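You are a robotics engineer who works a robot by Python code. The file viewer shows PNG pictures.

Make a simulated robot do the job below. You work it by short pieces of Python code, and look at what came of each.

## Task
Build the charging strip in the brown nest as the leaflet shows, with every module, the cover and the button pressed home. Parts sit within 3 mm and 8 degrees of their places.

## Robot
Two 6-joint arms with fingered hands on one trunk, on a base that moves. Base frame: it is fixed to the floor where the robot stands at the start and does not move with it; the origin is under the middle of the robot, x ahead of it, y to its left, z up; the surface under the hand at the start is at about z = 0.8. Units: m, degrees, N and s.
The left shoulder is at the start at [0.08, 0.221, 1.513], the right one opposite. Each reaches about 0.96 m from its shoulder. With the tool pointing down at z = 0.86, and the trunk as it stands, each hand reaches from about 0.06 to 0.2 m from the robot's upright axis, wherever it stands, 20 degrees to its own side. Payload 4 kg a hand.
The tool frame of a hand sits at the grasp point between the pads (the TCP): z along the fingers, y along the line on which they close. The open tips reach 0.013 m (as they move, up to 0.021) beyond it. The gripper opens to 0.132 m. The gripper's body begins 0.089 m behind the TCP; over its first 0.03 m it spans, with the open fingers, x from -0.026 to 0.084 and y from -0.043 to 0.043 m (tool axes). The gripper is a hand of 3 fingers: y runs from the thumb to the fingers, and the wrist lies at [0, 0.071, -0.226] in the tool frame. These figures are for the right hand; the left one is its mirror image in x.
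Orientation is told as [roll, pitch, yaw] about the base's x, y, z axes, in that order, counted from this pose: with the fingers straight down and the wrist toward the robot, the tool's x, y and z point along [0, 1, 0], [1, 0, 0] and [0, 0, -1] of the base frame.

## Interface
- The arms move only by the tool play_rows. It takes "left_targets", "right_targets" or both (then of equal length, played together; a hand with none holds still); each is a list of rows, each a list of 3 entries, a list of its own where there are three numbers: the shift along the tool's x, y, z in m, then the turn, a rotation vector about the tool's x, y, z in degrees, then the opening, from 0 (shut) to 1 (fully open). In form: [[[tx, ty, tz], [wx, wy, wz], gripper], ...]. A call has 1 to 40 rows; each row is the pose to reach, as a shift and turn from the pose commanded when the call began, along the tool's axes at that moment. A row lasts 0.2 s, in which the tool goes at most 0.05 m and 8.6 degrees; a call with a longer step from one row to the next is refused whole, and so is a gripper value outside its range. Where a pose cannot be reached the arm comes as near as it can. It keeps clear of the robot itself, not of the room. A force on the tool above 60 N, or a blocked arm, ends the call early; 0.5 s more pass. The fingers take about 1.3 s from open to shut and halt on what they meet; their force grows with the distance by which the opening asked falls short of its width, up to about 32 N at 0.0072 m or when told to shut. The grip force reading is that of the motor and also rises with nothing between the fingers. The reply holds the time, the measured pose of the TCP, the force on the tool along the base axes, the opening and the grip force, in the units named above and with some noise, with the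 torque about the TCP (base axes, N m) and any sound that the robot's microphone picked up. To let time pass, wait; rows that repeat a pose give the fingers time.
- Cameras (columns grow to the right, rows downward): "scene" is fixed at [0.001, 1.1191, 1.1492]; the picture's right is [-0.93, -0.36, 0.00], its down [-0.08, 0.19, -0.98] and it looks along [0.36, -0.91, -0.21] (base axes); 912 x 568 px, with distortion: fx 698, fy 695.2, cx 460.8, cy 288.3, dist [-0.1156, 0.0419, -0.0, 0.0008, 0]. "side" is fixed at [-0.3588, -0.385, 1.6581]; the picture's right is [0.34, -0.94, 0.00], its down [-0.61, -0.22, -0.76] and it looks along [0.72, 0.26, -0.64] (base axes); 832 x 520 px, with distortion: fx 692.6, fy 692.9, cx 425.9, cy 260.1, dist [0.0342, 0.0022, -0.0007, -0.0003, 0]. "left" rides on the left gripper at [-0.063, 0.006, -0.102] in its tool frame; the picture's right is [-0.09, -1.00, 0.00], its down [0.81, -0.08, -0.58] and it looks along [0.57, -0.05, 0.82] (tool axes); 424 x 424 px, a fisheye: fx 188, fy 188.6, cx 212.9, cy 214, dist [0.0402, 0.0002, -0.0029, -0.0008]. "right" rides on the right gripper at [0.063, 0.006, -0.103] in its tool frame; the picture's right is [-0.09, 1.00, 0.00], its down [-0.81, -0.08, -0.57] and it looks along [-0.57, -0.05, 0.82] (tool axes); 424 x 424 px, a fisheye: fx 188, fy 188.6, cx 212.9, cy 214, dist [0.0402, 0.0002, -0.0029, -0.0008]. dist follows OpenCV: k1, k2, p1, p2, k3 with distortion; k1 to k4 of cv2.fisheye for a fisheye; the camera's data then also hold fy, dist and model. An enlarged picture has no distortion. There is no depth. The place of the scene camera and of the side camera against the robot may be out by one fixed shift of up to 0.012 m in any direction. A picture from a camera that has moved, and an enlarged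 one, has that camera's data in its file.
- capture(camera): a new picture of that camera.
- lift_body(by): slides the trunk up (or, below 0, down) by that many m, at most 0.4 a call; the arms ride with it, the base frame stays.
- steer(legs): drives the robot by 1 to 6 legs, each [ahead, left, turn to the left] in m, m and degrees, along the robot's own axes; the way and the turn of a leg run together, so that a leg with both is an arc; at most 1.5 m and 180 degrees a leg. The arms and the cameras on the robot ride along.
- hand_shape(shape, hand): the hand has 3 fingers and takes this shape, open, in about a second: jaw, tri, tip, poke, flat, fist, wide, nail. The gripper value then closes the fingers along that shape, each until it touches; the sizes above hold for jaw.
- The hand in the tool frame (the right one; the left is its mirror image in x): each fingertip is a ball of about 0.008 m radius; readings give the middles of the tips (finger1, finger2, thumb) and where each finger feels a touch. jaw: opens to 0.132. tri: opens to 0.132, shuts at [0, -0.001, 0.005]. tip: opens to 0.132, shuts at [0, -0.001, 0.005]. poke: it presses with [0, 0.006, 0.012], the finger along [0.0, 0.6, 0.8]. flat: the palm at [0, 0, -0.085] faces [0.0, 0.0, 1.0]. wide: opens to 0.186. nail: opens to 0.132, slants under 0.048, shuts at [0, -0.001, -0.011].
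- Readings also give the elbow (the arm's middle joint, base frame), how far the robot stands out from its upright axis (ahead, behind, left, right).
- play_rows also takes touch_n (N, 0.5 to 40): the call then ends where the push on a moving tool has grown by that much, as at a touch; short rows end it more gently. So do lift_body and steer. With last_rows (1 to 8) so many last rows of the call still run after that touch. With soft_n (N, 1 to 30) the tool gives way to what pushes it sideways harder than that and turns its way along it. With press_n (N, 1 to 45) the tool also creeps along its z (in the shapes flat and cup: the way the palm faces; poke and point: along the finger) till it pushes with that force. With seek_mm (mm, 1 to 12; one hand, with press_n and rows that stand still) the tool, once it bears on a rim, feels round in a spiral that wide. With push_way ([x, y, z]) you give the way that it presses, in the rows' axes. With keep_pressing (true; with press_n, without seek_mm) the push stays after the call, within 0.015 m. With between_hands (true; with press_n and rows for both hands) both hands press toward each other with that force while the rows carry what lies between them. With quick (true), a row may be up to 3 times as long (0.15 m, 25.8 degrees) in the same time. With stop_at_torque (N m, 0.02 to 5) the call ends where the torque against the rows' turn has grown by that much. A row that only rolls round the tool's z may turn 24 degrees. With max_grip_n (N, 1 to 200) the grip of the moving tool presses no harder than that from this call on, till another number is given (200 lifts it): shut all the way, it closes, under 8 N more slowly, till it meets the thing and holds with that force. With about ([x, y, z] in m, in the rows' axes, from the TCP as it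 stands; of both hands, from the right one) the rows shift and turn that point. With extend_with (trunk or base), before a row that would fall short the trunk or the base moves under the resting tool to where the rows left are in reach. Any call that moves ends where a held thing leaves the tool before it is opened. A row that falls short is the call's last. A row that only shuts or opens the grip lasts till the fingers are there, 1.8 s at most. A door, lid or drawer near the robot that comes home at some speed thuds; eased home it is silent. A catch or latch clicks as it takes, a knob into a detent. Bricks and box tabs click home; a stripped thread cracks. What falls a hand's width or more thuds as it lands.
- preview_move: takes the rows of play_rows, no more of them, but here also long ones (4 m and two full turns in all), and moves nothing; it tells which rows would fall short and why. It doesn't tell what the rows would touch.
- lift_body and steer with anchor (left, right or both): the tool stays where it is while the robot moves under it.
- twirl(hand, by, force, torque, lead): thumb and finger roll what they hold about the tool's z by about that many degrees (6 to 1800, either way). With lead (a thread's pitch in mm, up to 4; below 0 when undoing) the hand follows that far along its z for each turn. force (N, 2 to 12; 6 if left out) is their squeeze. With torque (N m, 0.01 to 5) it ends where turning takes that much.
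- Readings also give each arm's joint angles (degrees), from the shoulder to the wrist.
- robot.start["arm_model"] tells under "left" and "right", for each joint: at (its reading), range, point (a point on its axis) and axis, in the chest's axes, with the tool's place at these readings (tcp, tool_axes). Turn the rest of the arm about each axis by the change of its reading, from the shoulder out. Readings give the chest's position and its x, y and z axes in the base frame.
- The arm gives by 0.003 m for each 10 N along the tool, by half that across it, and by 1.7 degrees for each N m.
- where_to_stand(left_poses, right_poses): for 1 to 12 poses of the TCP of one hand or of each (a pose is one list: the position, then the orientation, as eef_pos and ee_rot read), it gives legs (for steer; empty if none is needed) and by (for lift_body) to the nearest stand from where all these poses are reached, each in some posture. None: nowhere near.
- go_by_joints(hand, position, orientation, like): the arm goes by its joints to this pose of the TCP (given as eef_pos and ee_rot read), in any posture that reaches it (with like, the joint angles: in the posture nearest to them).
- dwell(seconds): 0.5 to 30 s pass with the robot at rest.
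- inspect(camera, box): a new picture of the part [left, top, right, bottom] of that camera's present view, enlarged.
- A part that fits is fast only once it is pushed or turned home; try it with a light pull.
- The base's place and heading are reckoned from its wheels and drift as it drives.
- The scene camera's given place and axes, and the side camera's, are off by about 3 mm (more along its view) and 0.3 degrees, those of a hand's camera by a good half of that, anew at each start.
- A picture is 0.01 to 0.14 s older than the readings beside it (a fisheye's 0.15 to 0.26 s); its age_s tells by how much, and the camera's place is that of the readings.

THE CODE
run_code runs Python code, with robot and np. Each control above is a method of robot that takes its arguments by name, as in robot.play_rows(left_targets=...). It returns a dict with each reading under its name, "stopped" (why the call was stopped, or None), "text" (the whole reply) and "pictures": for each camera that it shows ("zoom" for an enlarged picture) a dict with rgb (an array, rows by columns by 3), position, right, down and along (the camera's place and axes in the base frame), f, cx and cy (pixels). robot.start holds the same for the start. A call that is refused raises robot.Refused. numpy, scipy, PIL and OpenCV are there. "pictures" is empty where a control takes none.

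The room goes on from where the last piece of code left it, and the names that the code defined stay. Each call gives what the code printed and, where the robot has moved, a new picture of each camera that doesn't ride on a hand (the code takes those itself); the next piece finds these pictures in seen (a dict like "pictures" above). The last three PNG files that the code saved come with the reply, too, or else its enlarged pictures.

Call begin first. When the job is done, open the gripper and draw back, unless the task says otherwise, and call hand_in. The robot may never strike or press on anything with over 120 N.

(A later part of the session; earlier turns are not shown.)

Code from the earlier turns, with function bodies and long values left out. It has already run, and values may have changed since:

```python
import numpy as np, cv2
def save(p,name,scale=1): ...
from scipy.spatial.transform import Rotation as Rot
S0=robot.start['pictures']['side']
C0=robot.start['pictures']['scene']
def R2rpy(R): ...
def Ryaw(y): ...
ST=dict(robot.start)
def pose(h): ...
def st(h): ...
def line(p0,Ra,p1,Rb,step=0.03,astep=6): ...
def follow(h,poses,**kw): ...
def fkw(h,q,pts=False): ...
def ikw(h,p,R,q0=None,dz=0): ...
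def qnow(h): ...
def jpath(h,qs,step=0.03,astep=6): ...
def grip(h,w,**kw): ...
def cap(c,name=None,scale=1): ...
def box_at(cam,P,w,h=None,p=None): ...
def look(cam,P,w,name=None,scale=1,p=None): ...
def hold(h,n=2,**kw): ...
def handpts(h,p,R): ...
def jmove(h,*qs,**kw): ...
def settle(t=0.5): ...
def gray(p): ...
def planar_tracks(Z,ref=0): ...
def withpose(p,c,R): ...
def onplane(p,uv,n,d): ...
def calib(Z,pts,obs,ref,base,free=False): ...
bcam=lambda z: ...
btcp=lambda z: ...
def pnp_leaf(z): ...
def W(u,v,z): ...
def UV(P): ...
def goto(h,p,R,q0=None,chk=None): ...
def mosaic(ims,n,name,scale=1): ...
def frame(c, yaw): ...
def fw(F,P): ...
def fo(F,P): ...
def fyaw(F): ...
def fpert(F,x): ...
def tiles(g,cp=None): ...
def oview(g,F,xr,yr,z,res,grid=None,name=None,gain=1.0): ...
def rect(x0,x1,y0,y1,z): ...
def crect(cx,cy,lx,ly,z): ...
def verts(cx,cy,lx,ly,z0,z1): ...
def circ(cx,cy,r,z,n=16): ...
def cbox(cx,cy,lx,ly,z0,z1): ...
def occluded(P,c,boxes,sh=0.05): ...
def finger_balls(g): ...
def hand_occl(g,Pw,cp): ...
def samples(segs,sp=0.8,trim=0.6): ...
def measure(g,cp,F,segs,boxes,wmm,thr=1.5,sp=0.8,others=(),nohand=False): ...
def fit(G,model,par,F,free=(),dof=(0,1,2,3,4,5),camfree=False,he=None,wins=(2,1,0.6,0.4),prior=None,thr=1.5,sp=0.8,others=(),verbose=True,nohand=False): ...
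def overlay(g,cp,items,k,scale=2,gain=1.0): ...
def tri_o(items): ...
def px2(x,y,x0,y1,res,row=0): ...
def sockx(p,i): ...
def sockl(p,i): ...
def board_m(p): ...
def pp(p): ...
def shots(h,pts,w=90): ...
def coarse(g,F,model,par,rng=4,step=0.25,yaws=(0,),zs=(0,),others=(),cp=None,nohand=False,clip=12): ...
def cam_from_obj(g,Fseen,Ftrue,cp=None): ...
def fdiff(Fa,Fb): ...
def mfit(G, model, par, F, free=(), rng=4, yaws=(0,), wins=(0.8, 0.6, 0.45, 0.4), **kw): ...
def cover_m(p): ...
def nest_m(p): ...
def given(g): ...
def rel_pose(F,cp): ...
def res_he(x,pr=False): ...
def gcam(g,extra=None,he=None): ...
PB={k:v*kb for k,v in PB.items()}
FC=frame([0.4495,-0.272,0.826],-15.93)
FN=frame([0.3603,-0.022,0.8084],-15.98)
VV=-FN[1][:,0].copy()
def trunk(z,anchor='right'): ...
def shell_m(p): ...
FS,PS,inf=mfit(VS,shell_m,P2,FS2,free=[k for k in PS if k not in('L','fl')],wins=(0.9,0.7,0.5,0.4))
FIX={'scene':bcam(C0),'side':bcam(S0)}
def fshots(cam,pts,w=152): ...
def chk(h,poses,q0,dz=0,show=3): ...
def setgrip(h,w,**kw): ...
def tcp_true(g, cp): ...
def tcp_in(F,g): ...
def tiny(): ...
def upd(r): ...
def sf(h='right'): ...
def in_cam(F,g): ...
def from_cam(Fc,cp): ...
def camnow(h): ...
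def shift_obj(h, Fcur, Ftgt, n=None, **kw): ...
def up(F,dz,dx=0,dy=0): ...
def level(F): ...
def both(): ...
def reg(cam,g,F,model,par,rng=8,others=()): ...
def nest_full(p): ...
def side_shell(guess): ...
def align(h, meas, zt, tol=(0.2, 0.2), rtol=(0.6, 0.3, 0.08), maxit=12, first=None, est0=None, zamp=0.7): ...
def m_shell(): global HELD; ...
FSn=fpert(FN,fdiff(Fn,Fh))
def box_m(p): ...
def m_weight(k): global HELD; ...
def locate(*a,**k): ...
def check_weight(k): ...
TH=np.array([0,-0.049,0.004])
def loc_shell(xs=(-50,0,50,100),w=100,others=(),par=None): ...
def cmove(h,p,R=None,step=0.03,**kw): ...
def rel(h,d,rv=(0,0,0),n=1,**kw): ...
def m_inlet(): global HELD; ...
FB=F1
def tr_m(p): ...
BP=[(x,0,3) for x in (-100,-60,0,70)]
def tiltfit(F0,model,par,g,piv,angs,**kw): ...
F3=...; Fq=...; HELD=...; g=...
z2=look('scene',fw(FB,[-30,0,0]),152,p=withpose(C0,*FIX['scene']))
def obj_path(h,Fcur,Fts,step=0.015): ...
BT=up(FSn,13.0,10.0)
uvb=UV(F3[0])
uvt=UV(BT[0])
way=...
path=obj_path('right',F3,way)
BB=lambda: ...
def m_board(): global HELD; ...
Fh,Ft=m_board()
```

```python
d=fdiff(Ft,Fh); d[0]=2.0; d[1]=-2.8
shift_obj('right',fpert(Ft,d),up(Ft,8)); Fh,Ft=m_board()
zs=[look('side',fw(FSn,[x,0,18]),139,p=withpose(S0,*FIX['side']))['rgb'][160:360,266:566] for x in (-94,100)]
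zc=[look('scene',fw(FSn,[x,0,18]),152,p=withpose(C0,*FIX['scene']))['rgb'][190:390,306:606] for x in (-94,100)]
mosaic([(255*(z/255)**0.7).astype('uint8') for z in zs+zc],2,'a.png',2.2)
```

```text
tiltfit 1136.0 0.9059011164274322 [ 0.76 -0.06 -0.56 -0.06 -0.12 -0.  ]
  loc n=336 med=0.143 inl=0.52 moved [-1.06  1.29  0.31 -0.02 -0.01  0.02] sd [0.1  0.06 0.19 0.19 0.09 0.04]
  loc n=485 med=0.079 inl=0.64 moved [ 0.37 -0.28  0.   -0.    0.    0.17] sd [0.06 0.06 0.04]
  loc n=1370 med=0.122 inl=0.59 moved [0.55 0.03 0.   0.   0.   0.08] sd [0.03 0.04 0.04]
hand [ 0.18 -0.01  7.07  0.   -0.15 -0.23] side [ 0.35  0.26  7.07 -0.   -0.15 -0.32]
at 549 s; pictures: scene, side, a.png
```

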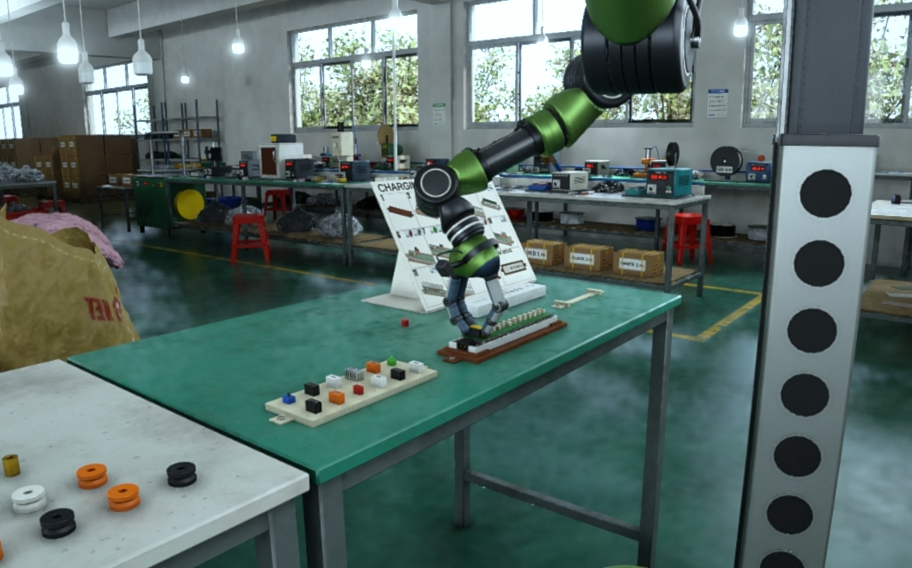

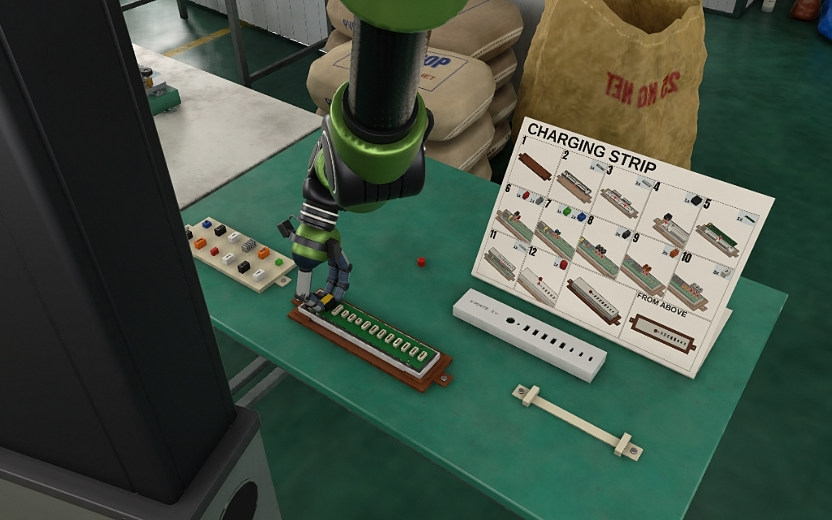

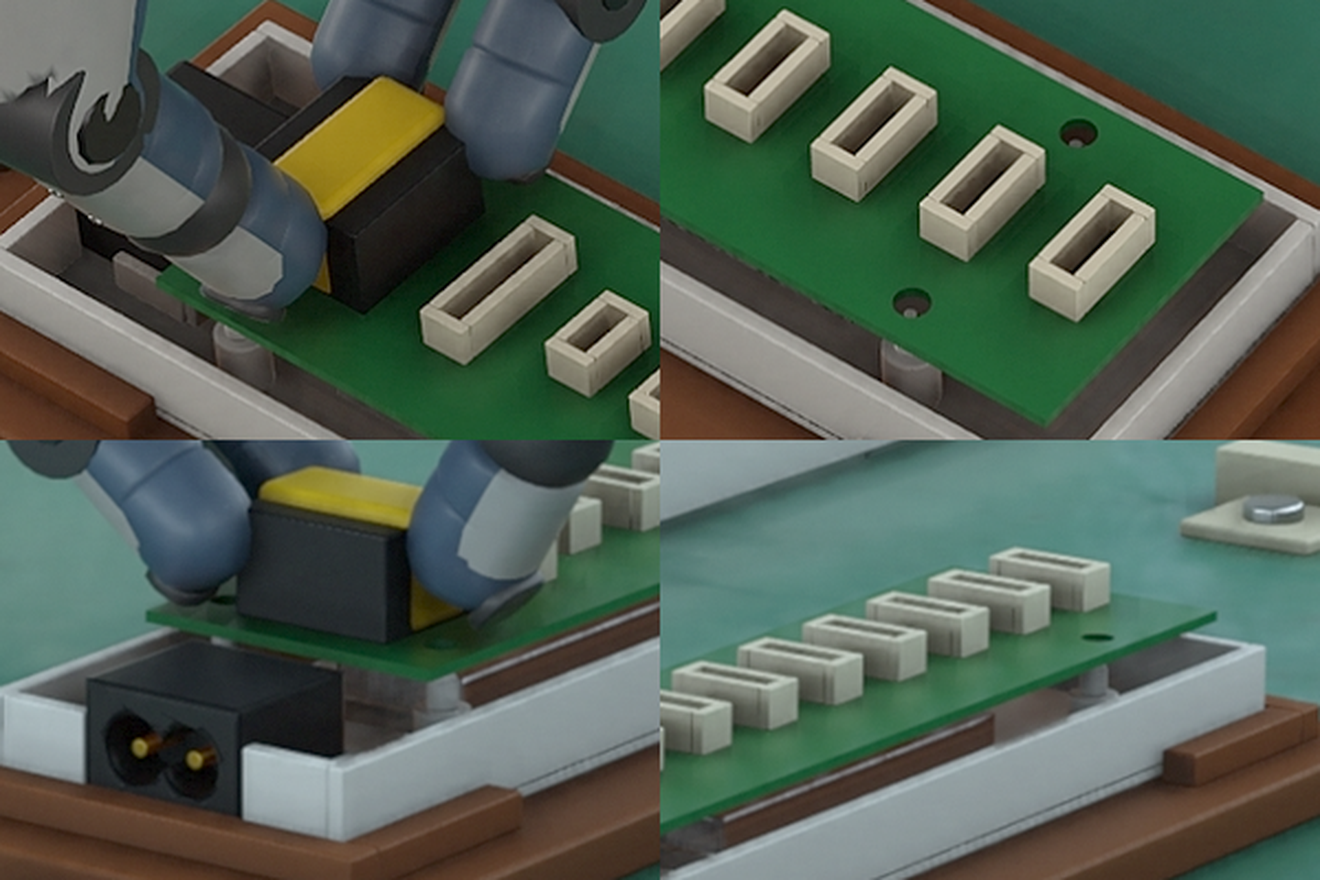

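```python
r=hold('right',9,press_n=4); sf(); Fh,Ft=m_board()
def corners():
    zs=[look('side',fw(FSn,[x,0,18]),139,p=withpose(S0,*FIX['side']))['rgb'][160:360,266:566] for x in (-94,100)]
    zc=[look('scene',fw(FSn,[x,0,18]),152,p=withpose(C0,*FIX['scene']))['rgb'][190:390,306:606] for x in (-94,100)]
    mosaic([(255*(z/255)**0.7).astype('uint8') for z in zs+zc],2,'a.png',2.0)
corners()
```

```text
pos [0.3858 0.0637 0.838 ] F [-2.2, 1.2, 3.5] M [0.06, -0.07, 0.0] op 0.0214 gf 20.3 touch [[0.009, 0.0143, 0.007], [-0.0114, 0.0121, 0.0038], [-0.0001, -0.0116, 0.0043]]
tiltfit 1159.0 0.9097331240188383 [-0.23 -0.02  0.52  0.01  0.08 -0.11]
  loc n=460 med=0.089 inl=0.65 moved [-0.51  1.41  0.29 -0.03 -0.1  -0.21] sd [0.09 0.05 0.14 0.16 0.06 0.03]
  loc n=507 med=0.065 inl=0.78 moved [-1.57  0.23  0.    0.    0.    0.02] sd [0.06 0.05 0.04]
  loc n=1445 med=0.075 inl=0.84 moved [ 1.14 -0.   -0.   -0.   -0.    0.09] sd [0.03 0.04 0.04]
hand [-0.45  0.08  0.88  0.07  0.1  -0.12] side [ 2.26 -0.15  0.88  0.07  0.1  -0.05]
at 551 s; pictures: scene, side, a.png
```

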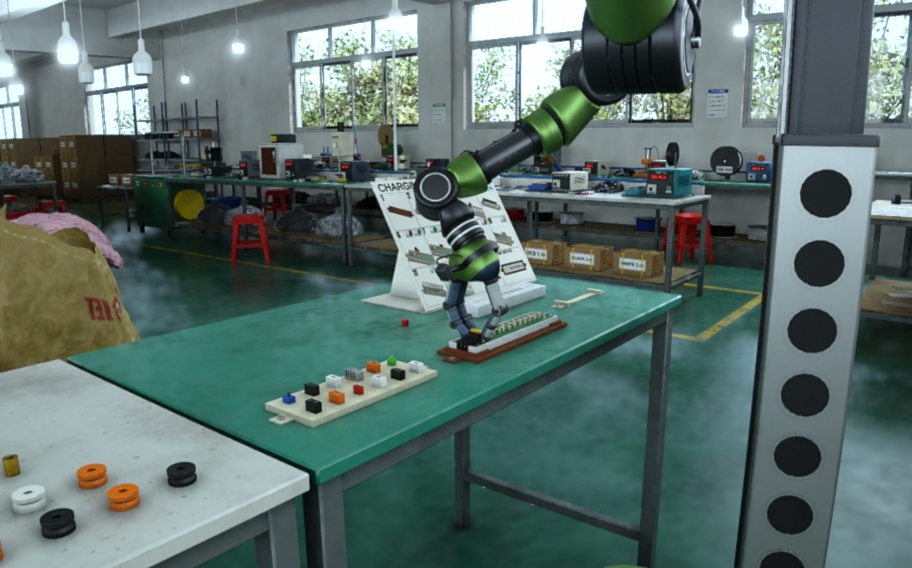

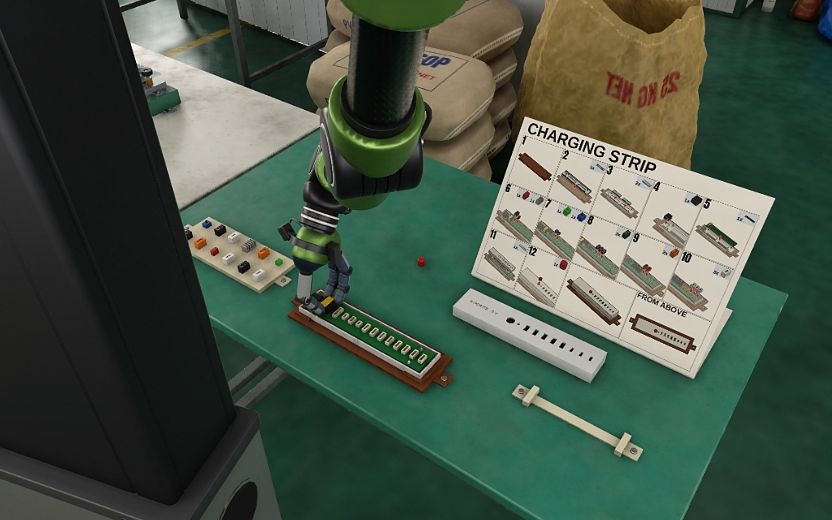

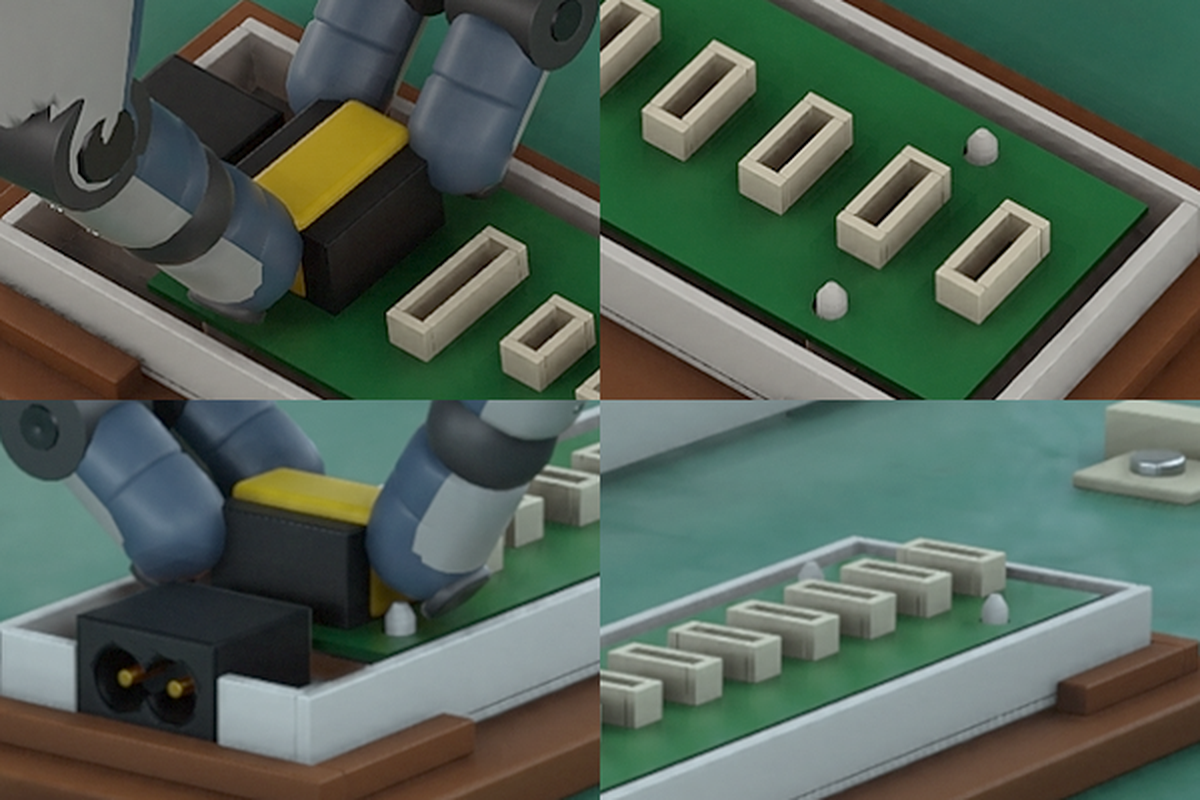

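```python
setgrip('right',0.034); sf(); rel('right',[0,0,0.02],n=3); setgrip('right',0.08)
FBn=up(FSn,13.3,10)
def loc_board(xs=(-90,-40,10,70),w=100,par=None,others=(),rng=3,F=None,verbose=False):
    settle(0.5); F=F or FBn; g=shots('right',[fw(F,[x,0,3]) for x in xs],w)
    Fb,_=locate('right',F,board_m,par or PB,None,g=g,rng=rng,others=others,prior=(2,2,2,.3,.3,.5),verbose=verbose); return Fb,g
def rel_board():
    Fb,g=loc_board(verbose=True); Fs,_=locate('right',up(Fb,-13.3,-10),shell_m,dict(PS,rim=True),None,g=g,rng=1,others=[(Fb,BB())],prior=(2,2,2,.5,.3,.5),verbose=True); print('board in shell',fdiff(up(Fs,0,10),Fb).round(2)); return Fb,g
cmove('right',fw(FBn,[0,0,40]),Ryaw(-16)); Fb,g=rel_board()
def thumb_press(F,P,force,Rg,n=8):
    cmove('right',fw(F,np.array(P)+[0,0,8+8])-Rg@TH,Rg); rel('right',[0,0,-0.012],n=6,touch_n=2); r=hold('right',n,press_n=force); sf(); z=ST['right_eef_pos'][2]; rel('right',[0,0,0.022],n=3); return z
cmove('right',fw(Fb,[-98,0,38])-Ryaw(-16)@TH); thumb_press(Fb,[-98,0,16],15,Ryaw(-16))
cmove('right',fw(Fb,[sockx(PB,10),0,32])-Ryaw(-16)@TH); thumb_press(Fb,[sockx(PB,10),0,5.6],15,Ryaw(-16))
cmove('right',fw(FBn,[0,0,40]),Ryaw(-16)); Fb,g=rel_board(); corners()
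```

```text
pos [0.3862 0.0633 0.8382] F [0.7, -0.2, 0.8] M [-0.01, 0.01, -0.02] op 0.0336 gf 0.1 touch None
  loc n=1401 med=0.031 inl=0.94 moved [-0.49  2.17  1.75  0.03  0.04 -0.12] sd [0.02 0.02 0.05 0.18 0.04 0.02]
  loc n=351 med=0.036 inl=0.95 moved [ 0.32 -0.42 -0.48  0.05 -0.07  0.01] sd [0.43 0.05 0.17 0.22 0.13 0.03]
board in shell [-0.3   0.43 13.77 -0.05  0.07 -0.01]
STOPPED: stopped in row 6 (right hand): the force on the tool changed by as much as was asked; the commanded pose now lies on the row's line, as far along as the tool go
  pos [0.4348 0.0494 0.8493] F [1.3, -3.7, 15.3] M [0.2, 0.92, 0.16] op 0.0799 gf 0.0 touch [None, None, [-0.0017, -0.0541, 0.0134]]
STOPPED: stopped in row 6 (right hand): the force on the tool changed by as much as was asked; the commanded pose now lies on the row's line, as far along as the tool go
  pos [ 0.3827 -0.1296  0.8384] F [-0.4, -0.9, 13.9] M [0.19, 0.68, 0.08] op 0.0802 gf 0.0 touch [None, None, [0.0001, -0.0537, 0.0141]]
  loc n=1439 med=0.029 inl=0.95 moved [-1.13  1.47  0.25  0.01  0.08 -0.1 ] sd [0.02 0.02 0.06 0.18 0.04 0.02]
  loc n=350 med=0.035 inl=0.95 moved [ 0.46 -0.39 -0.5   0.02 -0.06 -0.01] sd [0.43 0.05 0.18 0.23 0.14 0.03]
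board in shell [-0.44  0.4  13.79 -0.02  0.06  0.01]
at 575 s; pictures: scene, side, a.png
```

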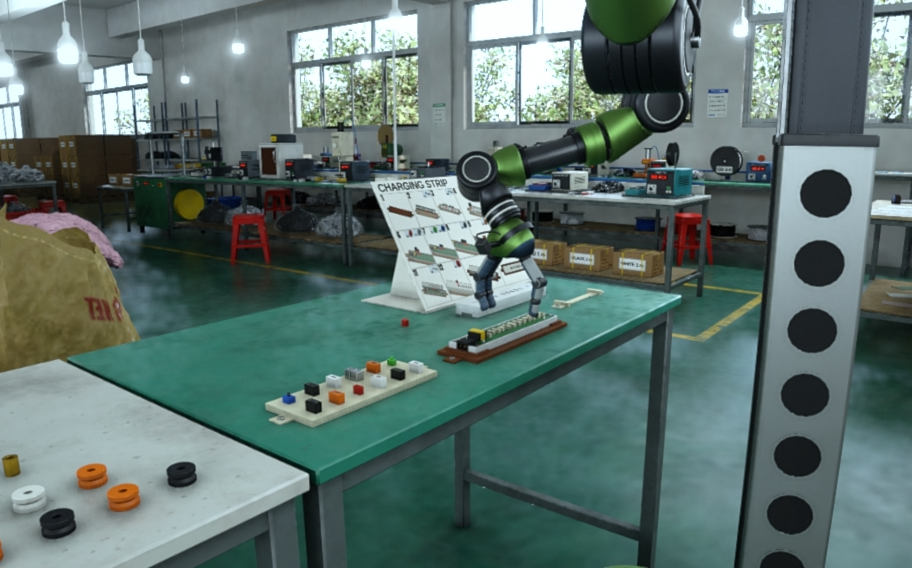

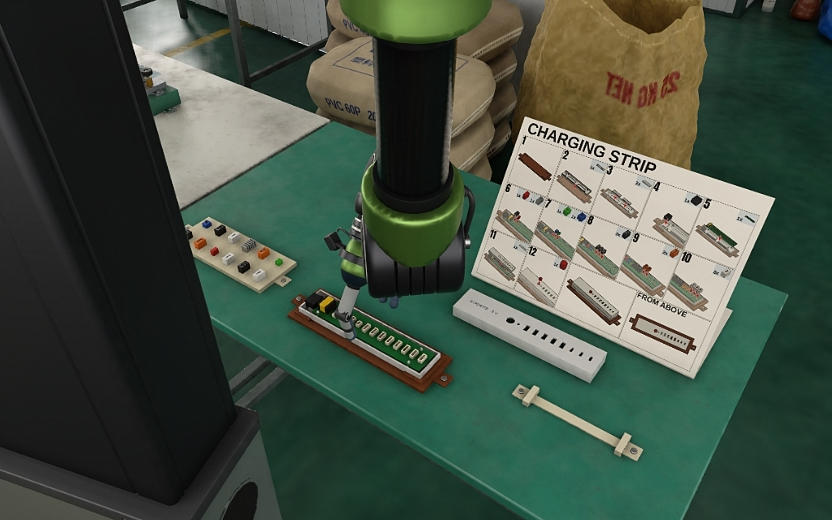

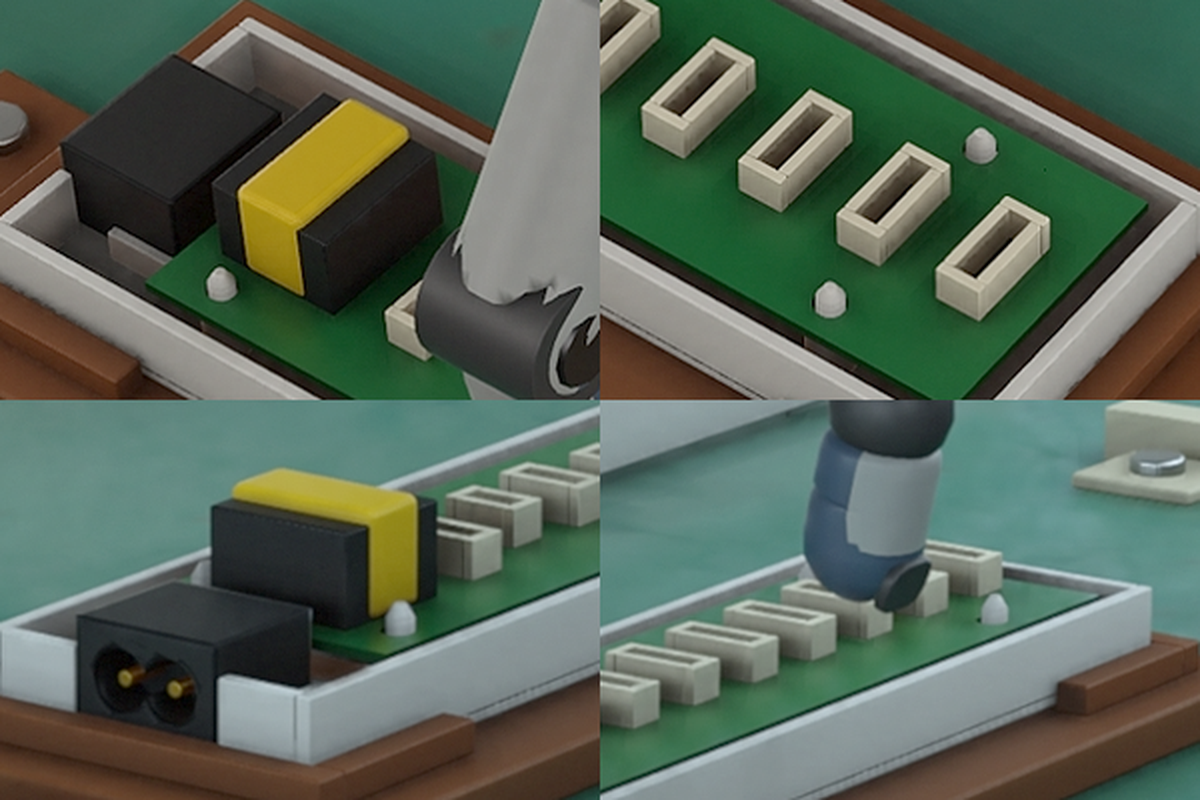

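```python
FBn=up(FSn,13.8,10)
qp=np.array([100,5,0,135,-10,-60,-78.]); P,Q=jpath('left',[qp]); print(P[-1][0],fkw('left',qp,True)[2][[2,4]]); follow('left',P); st('left')
cmove('right',[0.40,-0.01,0.865],Ryaw(-10)); cmove('right',[0.41,0.0,0.865],Ryaw(70)); cmove('right',[0.40,0.0,0.90],Ryaw(164))
r=upd(robot.steer(legs=[[float(0.13*VV[0]),float(0.13*VV[1]),0]])); print(ST['robot x, y, heading'],ST['stands out']); st('right')
Tc=W(0.397,0.455,0.82)
for dz in (-0.15,-0.2,-0.25,-0.3):
    print(dz,[(ikw('right',W(u,v,z),Ryaw(164),qnow('right'),dz)[0].round(0).tolist(),round(ikw('right',W(u,v,z),Ryaw(164),qnow('right'),dz)[1],3)) for u,v,z in ((0.42,0.555,0.825),(0.375,0.355,0.87))])
for x in (-74,0,104): print(x,ikw('right',fw(FBn,[x,0,22]),Ryaw(164),qnow('right')))
tiny()
```

```text
[0.0386 0.7699 1.4249] [[0.0663 0.2906 1.2148]
 [0.0227 0.5356 1.4523]]
left [0.0381 0.7679 1.4249] [86.2, -10.7, -20.5] F [0.5, -0.1, -0.1] M [0.0, 0.0, 0.0] op 0.132 gf 0.0 q [100.9, 4.8, 0.0, 135.5, -8.8, -60.3, -78.5] ch [0.0011, 0.0009, 1.5857]
[0.0363, 0.1262, 0.1] [0.476, 0.29, 0.806, 0.322]
right [0.435  0.1252 0.9016] [0.0, -0.3, 163.8] F [-0.9, -1.0, 0.2] M [0.06, -0.01, 0.02] op 0.0805 gf 0.1 q [-43.4, -3.8, 0.0, 86.4, -37.4, -65.1, -109.5] ch [0.0359, 0.1263, 1.5861]
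-0.15 [([-55.0, 53.0, 0.0, 12.0, -46.0, -56.0, -86.0], np.float64(0.032)), ([-52.0, 11.0, 0.0, 89.0, -37.0, -84.0, -113.0], np.float64(0.0))]
-0.2 [([-55.0, 57.0, 0.0, 12.0, -44.0, -61.0, -90.0], np.float64(0.012)), ([-52.0, 12.0, 0.0, 96.0, -36.0, -90.0, -118.0], np.float64(0.0))]
-0.25 [([-55.0, 53.0, 0.0, 28.0, -40.0, -71.0, -99.0], np.float64(0.0)), ([-52.0, 14.0, 0.0, 102.0, -37.0, -97.0, -123.0], np.float64(0.0))]
-0.3 [([-55.0, 50.0, 0.0, 43.0, -38.0, -80.0, -107.0], np.float64(0.0)), ([-52.0, 17.0, 0.0, 107.0, -38.0, -103.0, -128.0], np.float64(0.0))]
-74 (array([ -38.2544,  -15.0873,    0.    ,   86.5306,  -40.5921,  -53.2381, -106.1038]), np.float64(4.337847683422208e-09))
0 (array([ -25.5234,  -22.8478,    0.    ,   92.163 ,  -37.8495,  -43.9828, -116.6928]), np.float64(4.652865855606116e-09))
104 (array([   5.9754,  -29.2187,    0.    ,   95.8268,  -13.9807,  -27.8509, -159.9722]), np.float64(1.5550143539808005e-08))
at 587 s; pictures: scene, side, t.png
```

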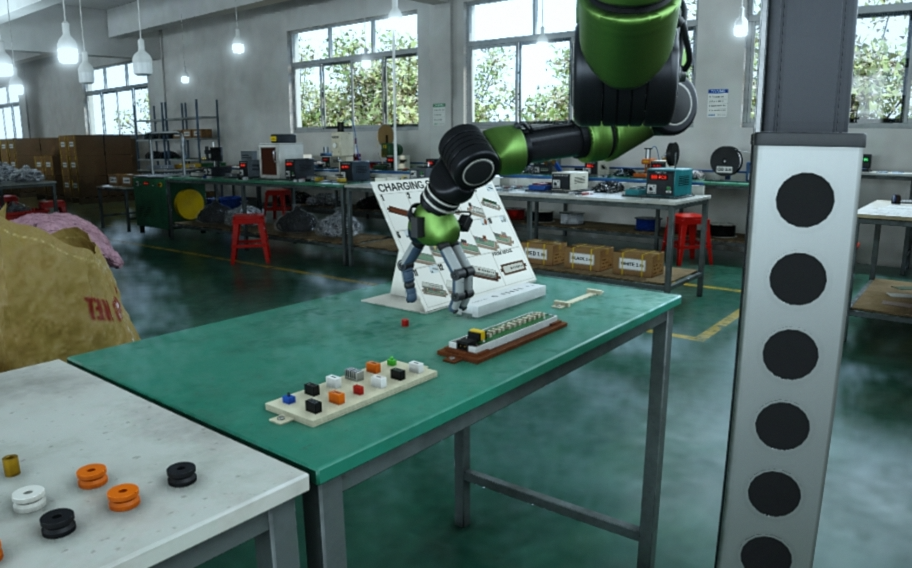

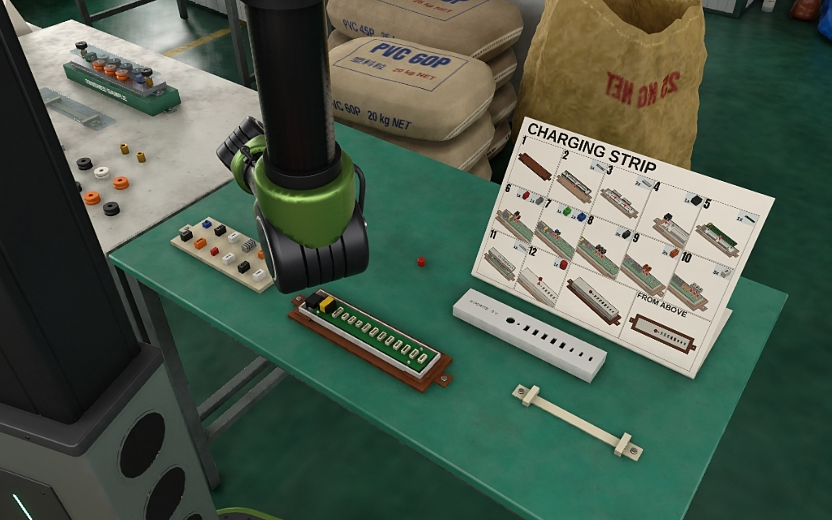

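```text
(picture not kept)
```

```python
cmove('right',fw(FBn,[-20,0,50]),Ryaw(164)); Fb,g=loc_board(rng=6,verbose=True); DRIFT=fdiff(FBn,Fb)
A_=Fb[1]@FBn[1].T; 
def drift(F): return (Fb[0]+A_@(F[0]-FBn0[0]),A_@F[1])
FBn0=FBn; FBn=level(Fb); FSn=level(drift(FSn)); FN0=FN; FN=level(drift(FN)); FC=level(drift(FC)); print(FBn[0],fyaw(FBn))
cmove('right',W(0.40,0.33,0.885),Ryaw(164)); trunk(1.33); print(ST['right_elbow'])
FT=frame(W(0.397,0.455,0.811),-16); VT=[]
for u,v,z,yaw in ((0.397,0.39,0.875,164),(0.397,0.46,0.875,164),(0.397,0.54,0.875,164),(0.42,0.47,0.89,205),(0.397,0.45,0.88,140)):
    cmove('right',W(u,v,z),Ryaw(yaw)); settle(0.6); VT.append(shots('right',[fw(FT,[x,0,5]) for x in (-100,-60,-20,20,60,100)],100))
st('right')
save(np.vstack([oview(g,FT,(-135,135),(-48,48),0,0.2,10) for g in (VT[0],VT[2])]),'a.png')
```

```text
loc n=1451 med=0.029 inl=0.90 moved [-0.07  0.63  0.02  0.1  -0.17 -0.05] sd [0.02 0.02 0.04 0.19 0.04 0.02]
[ 0.3581 -0.0315  0.8224] -16.124942056002816
[0.192, -0.0068, 0.9717]
right [0.506  0.3253 0.8787] [0.2, 0.2, 139.9] F [-0.1, 0.2, -0.3] M [-0.01, 0.0, 0.03] op 0.0805 gf 0.0 q [-54.2, 32.6, 0.0, 75.3, -42.1, -106.4, -98.6] ch [0.0377, 0.1299, 1.332]
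at 607 s; pictures: scene, side, a.png
```

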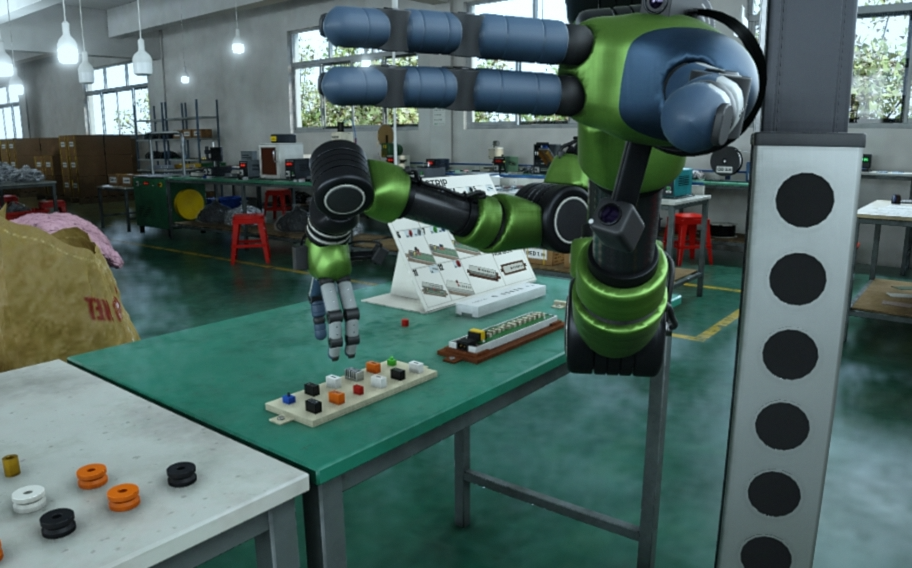

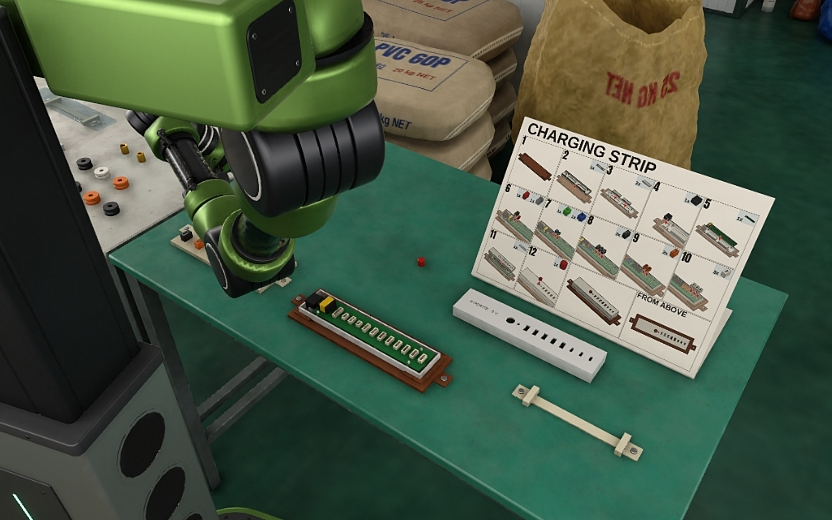

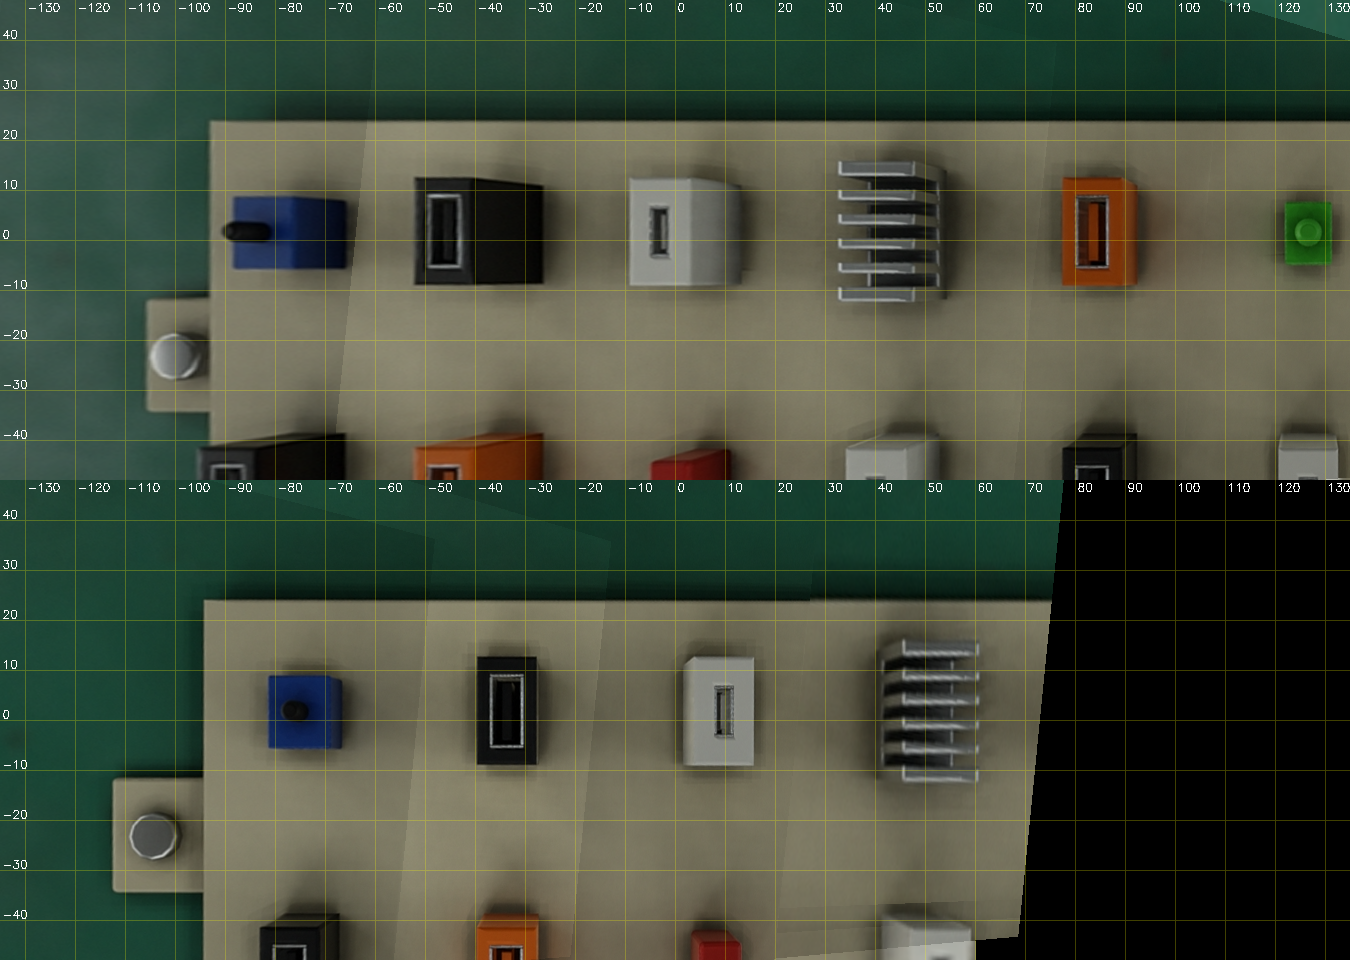

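```python
FT=frame(fw(FT,[26.5,-23.3,0]),-16.05)
SLOT={'blue':(0,1),'black0':(1,1),'white0':(2,1),'sink':(3,1),'orange0':(4,1),'green':(5,1),'black1':(0,-1),'orange1':(1,-1),'red':(2,-1),'white1':(3,-1),'black2':(4,-1),'white2':(5,-1)}
TYPE=lambda n:{'bla':'usb','whi':'usb','ora':'usb'}.get(n[:3],n)
PT=dict(L=240,Wd=94,px=40,py=25,usb_a=11,usb_b=19.7,usb_h=14,sink_a=13.8,sink_b=25.5,sink_h=14.5,red_a=7,red_b=14,red_h=11,blue_a=11.2,blue_b=13.6,blue_h=9.5,green_a=9,green_b=11.6,green_h=8,have=list(SLOT))
def slotxy(p,n): i,s=SLOT[n]; return (i-2.5)*p['px'],s*p['py']
def tray_m(p):
    sg=crect(0,0,p['L'],p['Wd'],0); bx=[cbox(0,0,p['L'],p['Wd'],-8,0)]
    for n in p['have']:
        x,y=slotxy(p,n); t=TYPE(n); a,b,h=p[t+'_a'],p[t+'_b'],p[t+'_h']
        top=crect(x,y,a,b,h)
        if t=='sink': top=[top[0],top[2]]
        if n not in p.get('skip',()): sg+=top+crect(x,y,a,b,0)+verts(x,y,a,b,0,h)
        bx.append(cbox(x,y,a,b,0,h))
    return sg,bx
FT,PT,inf=mfit(VT,tray_m,PT,FT,free=[k for k in PT if k not in('have','px')],wins=(1.5,1.0,0.7,0.5,0.4)); pp(PT)
mosaic([overlay(VT[i],inf['C'][i],[(inf['F1'],tray_m,PT)],k,1.07,1.4) for i,k in ((1,0),(1,3),(0,5),(3,1),(3,3),(4,2))],3,'a.png')
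```

```text
[[ 1.   -0.25  0.75  1.25  0.  ]
 [-0.25 -0.75 -0.75  0.5  -0.5 ]
 [ 0.    0.    0.    0.    0.  ]]
fit n=6594 med=0.076 inl=0.71 d [-0.2  -0.09 -0.84  0.1  -0.04 -0.02] sd [0.29 0.29 0.28 0.07 0.04 0.04]
scale 0.9976 +- 0.0047 res [0.6 0.8 0.4 1.  0.6] F [0.4767 0.3088 0.8102] -16.07 [-0.0015  0.0012  1.    ]
{'L': 243.7, 'Wd': 95.89, 'px': 40.0, 'py': 24.99, 'usb_a': 11.05, 'usb_b': 19.97, 'usb_h': 13.42, 'sink_a': 13.93, 'sink_b': 25.87, 'sink_h': 13.15, 'red_a': 7.5, 'red_b': 13.77, 'red_h': 10.56, 'blue_a': 11.79, 'blue_b': 13.82, 'blue_h': 8.25, 'green_a': 8.88, 'green_b': 11.88, 'green_h': 8.03}
at 607 s; pictures: a.png
```

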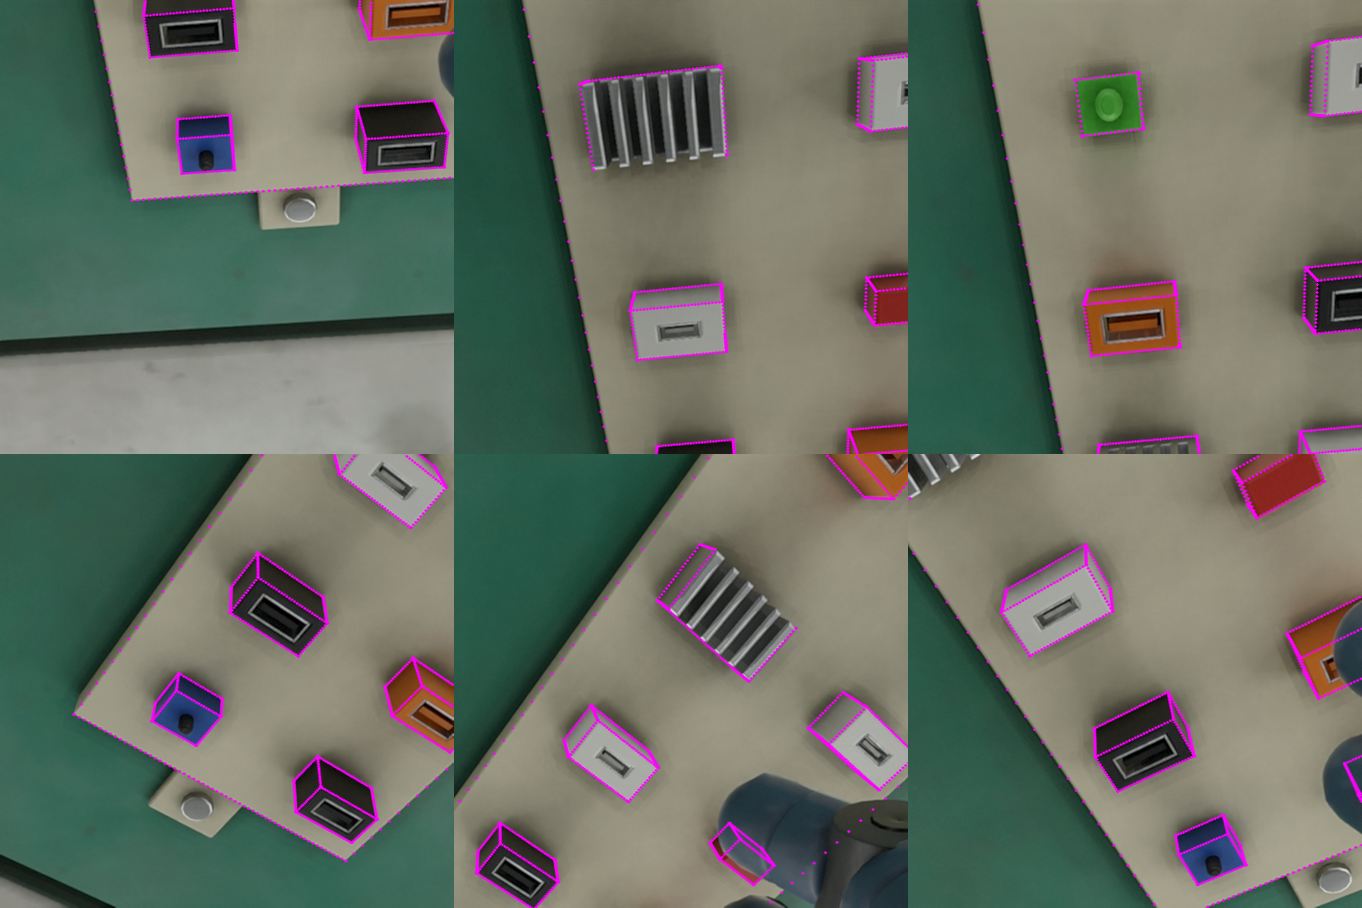

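```python
FT=level(FT); PT['have']=list(SLOT)
def dims(n): t=TYPE(n); return PT[t+'_a'],PT[t+'_b'],PT[t+'_h']
def pinch_geom(n,pen=1.0):
    a,b,h=dims(n); D=b+2*(8.3-pen); phi=np.degrees(np.arcsin(12/D)); sep=np.sqrt((b+16.6)**2-144)
    return phi,(sep-16.5)*1e-3
Y0=-0.4
def grip_pose(F,n,zc):
    # F: frame at the module's bottom centre; zc: height of the ball centres over it
    phi,_=pinch_geom(n); R=Ryaw(fyaw(F)+180+phi); return fw(F,[0,0,zc])-R@np.array([-6,Y0,4.6])*1e-3,R
def modF(Ft,n): x,y=slotxy(PT,n); return up(Ft,0,x,y)
def mod_m(p):  # origin at the bottom centre of the body
    a,b,h=p['a'],p['b'],p['h']; top=crect(0,0,a,b,h)
    if p.get('sink'):
        top=[top[0],top[2]]+[[(s*a/2,-b/2,h),(s*a/2,-b/2+2,h)] for s in(-1,1)]+[[(s*a/2,b/2,h),(s*a/2,b/2-2,h)] for s in(-1,1)]
    return top+crect(0,0,a,b,0)+verts(0,0,a,b,0,h),[cbox(0,0,a,b,0,h)]
def loc_tray(n,verbose=False):
    settle(0.5); x,y=slotxy(PT,n); xs=np.clip([x-45,x+40,x+80],-115,115)
    g=shots('right',[fw(FT,[x,y,7])],71); g['z']+=shots('right',[fw(FT,[xx,yy,5]) for xx,yy in ((xs[0],y),(xs[1],y),(xs[1],-y),(x,y*1.8),(xs[2],0))],110)['z']
    Ft,_=locate('right',FT,tray_m,PT,None,g=g,rng=3.5,prior=(2,2,2,.2,.2,.5),verbose=verbose); return Ft,g
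def to_pose(g,p,R,n=None,**kw):
    pt,Rt=tcp_true(g,gcam(g)); d=p-pt; rv=Rot.from_matrix(R@Rt.T).as_rotvec(degrees=True)
    if np.linalg.norm(rv)<0.6: rv=np.zeros(3)
    return rel('right',d,rv,n=n or int(max(1,np.ceil(np.linalg.norm(d)/0.006))),**kw)
name='sink'; phi,w0=pinch_geom(name); print(phi,w0); ZC=9.9
p,R=grip_pose(modF(FT,name),name,ZC); setgrip('right',w0+0.009); cmove('right',p+[0,0,0.03],R); trunk(1.38); cmove('right',p+[0,0,0.02],R); st('right')
Ft,g=loc_tray(name,True); p,R=grip_pose(modF(Ft,name),name,ZC); to_pose(g,p,R,touch_n=3); sf()
Ft,g=loc_tray(name,True); pt,Rt=tcp_true(g,gcam(g)); print('err',fo(modF(Ft,name),pt)-fo(modF(Ft,name),grip_pose(modF(Ft,name),name,ZC)[0]))
im0=g['z'][0]['rgb']; gpre=g; Ftpre=Ft
grip('right',0,max_grip_n=4); hold('right',4); sf(); print(ST['right_fingertips'])
Ft,g=loc_tray(name,True); z2=look('scene',modF(Ft,name)[0],152,p=withpose(C0,*FIX['scene']))
save(np.hstack([im0,g['z'][0]['rgb'],z2['rgb'][40:464,230:730]]),'a.png')
```

```text
17.249236507406362 0.02423758989256009
right [0.4954 0.277  0.8457] [0.0, 0.1, -178.8] F [0.0, 0.4, 0.4] M [0.0, 0.02, 0.01] op 0.0325 gf 0.0 q [-50.2, 15.7, 0.0, 87.9, -30.1, -76.7, -131.0] ch [0.0366, 0.1294, 1.3788]
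  loc n=1459 med=0.090 inl=0.69 moved [ 0.04  0.68  0.34  0.12 -0.07  0.04] sd [0.02 0.03 0.06 0.09 0.04 0.02]
  pos [0.4962 0.2751 0.8243] F [-0.4, 0.2, 0.8] M [0.0, 0.01, 0.03] op 0.0325 gf 0.1 touch None
  loc n=1487 med=0.094 inl=0.69 moved [ 0.75  0.25  0.53  0.07 -0.11 -0.07] sd [0.02 0.02 0.05 0.08 0.03 0.02]
err [-0.3111  1.0708 -0.3127]
  pos [0.4962 0.275  0.8243] F [-0.5, 0.6, 0.2] M [-0.01, -0.01, -0.01] op 0.0176 gf 3.7 touch [None, [-0.0095, 0.0134, 0.005], [-0.0016, -0.0118, 0.0037]]
[[0.0111, 0.0051, 0.004], [-0.0126, 0.0195, 0.005], [0.0002, -0.0191, 0.0025]]
  loc n=1418 med=0.093 inl=0.67 moved [ 0.77  0.25  0.56  0.1  -0.11 -0.07] sd [0.02 0.03 0.05 0.08 0.03 0.02]
at 618 s; pictures: scene, side, a.png
```

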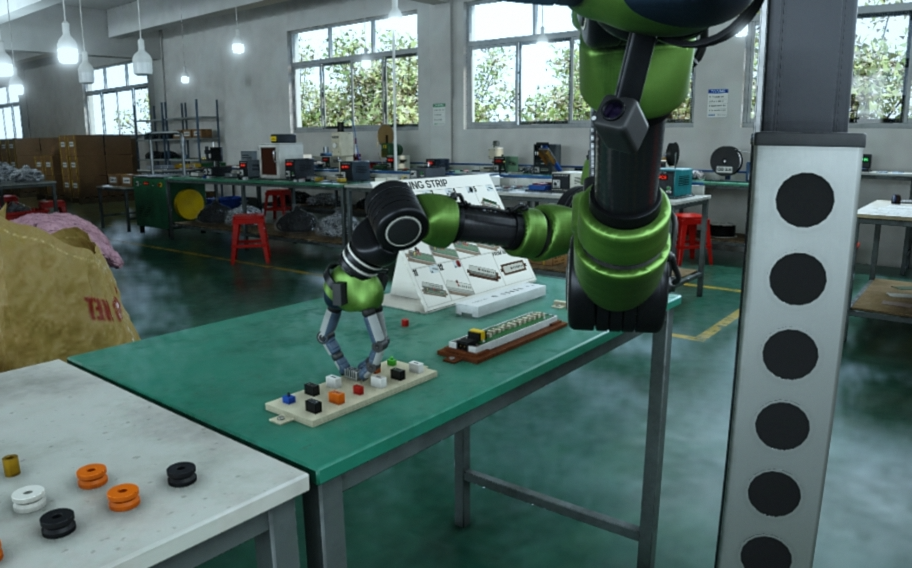

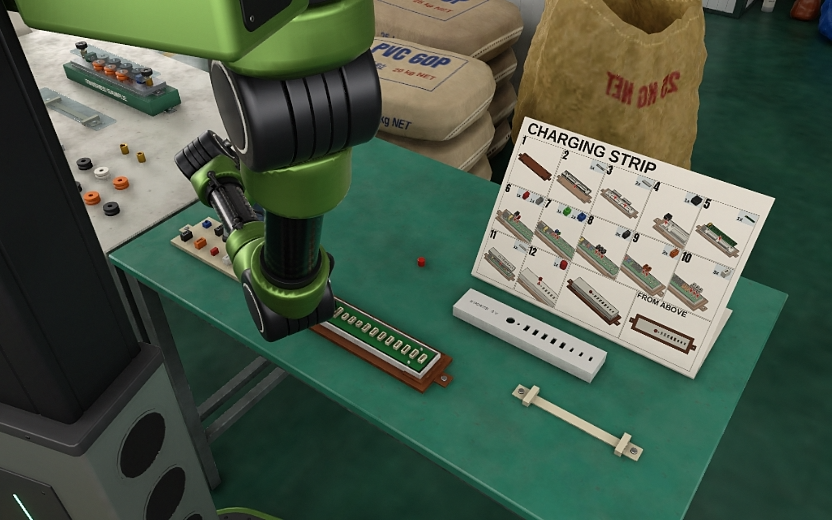

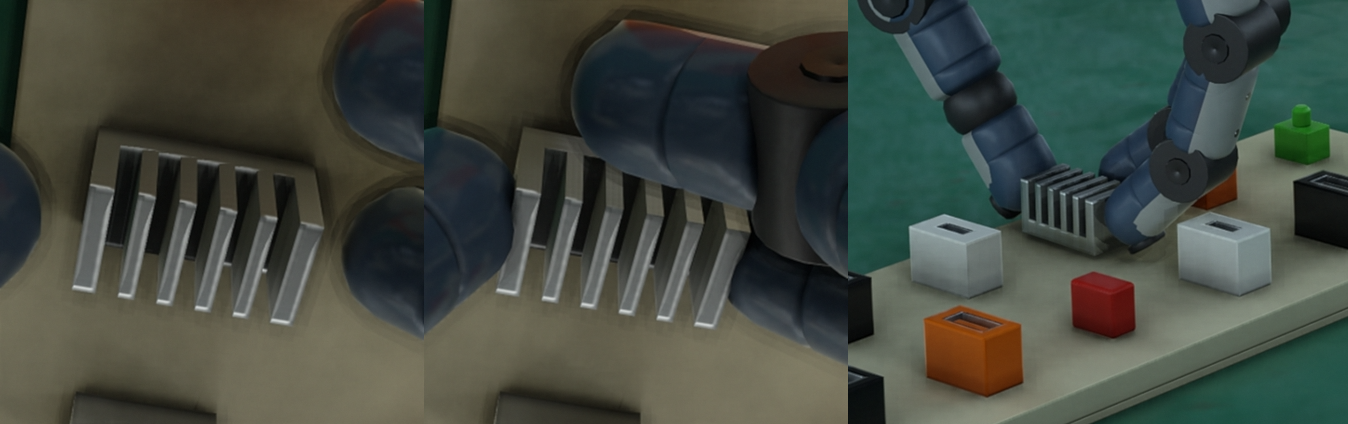

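```python
setgrip('right',w0+0.009); grip('right',w0-0.006,max_grip_n=5); hold('right',4); sf(); print(ST['right_fingertips'])
Ft,g=loc_tray(name); im0=g['z'][0]['rgb']
r=rel('right',[0,0,0.004],n=4); sf(); r=rel('right',[0,0,0.008],n=4); settle(1); sf()
z=look('right',fw(modF(Ft,name),[0,0,19]),71); z2=look('scene',fw(modF(Ft,name),[0,0,10]),152,p=withpose(C0,*FIX['scene']))
save(np.hstack([im0,z['rgb'],cv2.resize(z2['rgb'][150:362,350:600],None,fx=2,fy=2,interpolation=cv2.INTER_CUBIC)]),'a.png')
```

```text
pos [0.4963 0.275  0.8244] F [0.1, -0.6, 0.5] M [-0.04, 0.0, -0.02] op 0.0203 gf 4.7 touch [None, [-0.0101, 0.0142, 0.0054], [-0.0023, -0.0124, 0.0032]]
[[0.0116, 0.0145, 0.0041], [-0.0119, 0.0197, 0.0049], [0.0007, -0.0189, 0.0032]]
  pos [0.4954 0.2769 0.829 ] F [-0.3, 0.6, 0.2] M [-0.02, 0.0, 0.0] op 0.0203 gf 4.9 touch [None, [-0.0102, 0.0143, 0.0049], [-0.002, -0.0109, 0.0041]]
  pos [0.4968 0.2753 0.8369] F [-0.4, -0.1, -0.3] M [-0.02, 0.0, 0.02] op 0.0203 gf 5.3 touch [None, [-0.0097, 0.0139, 0.0054], [-0.0017, -0.0113, 0.0039]]
at 626 s; pictures: scene, side, a.png
```

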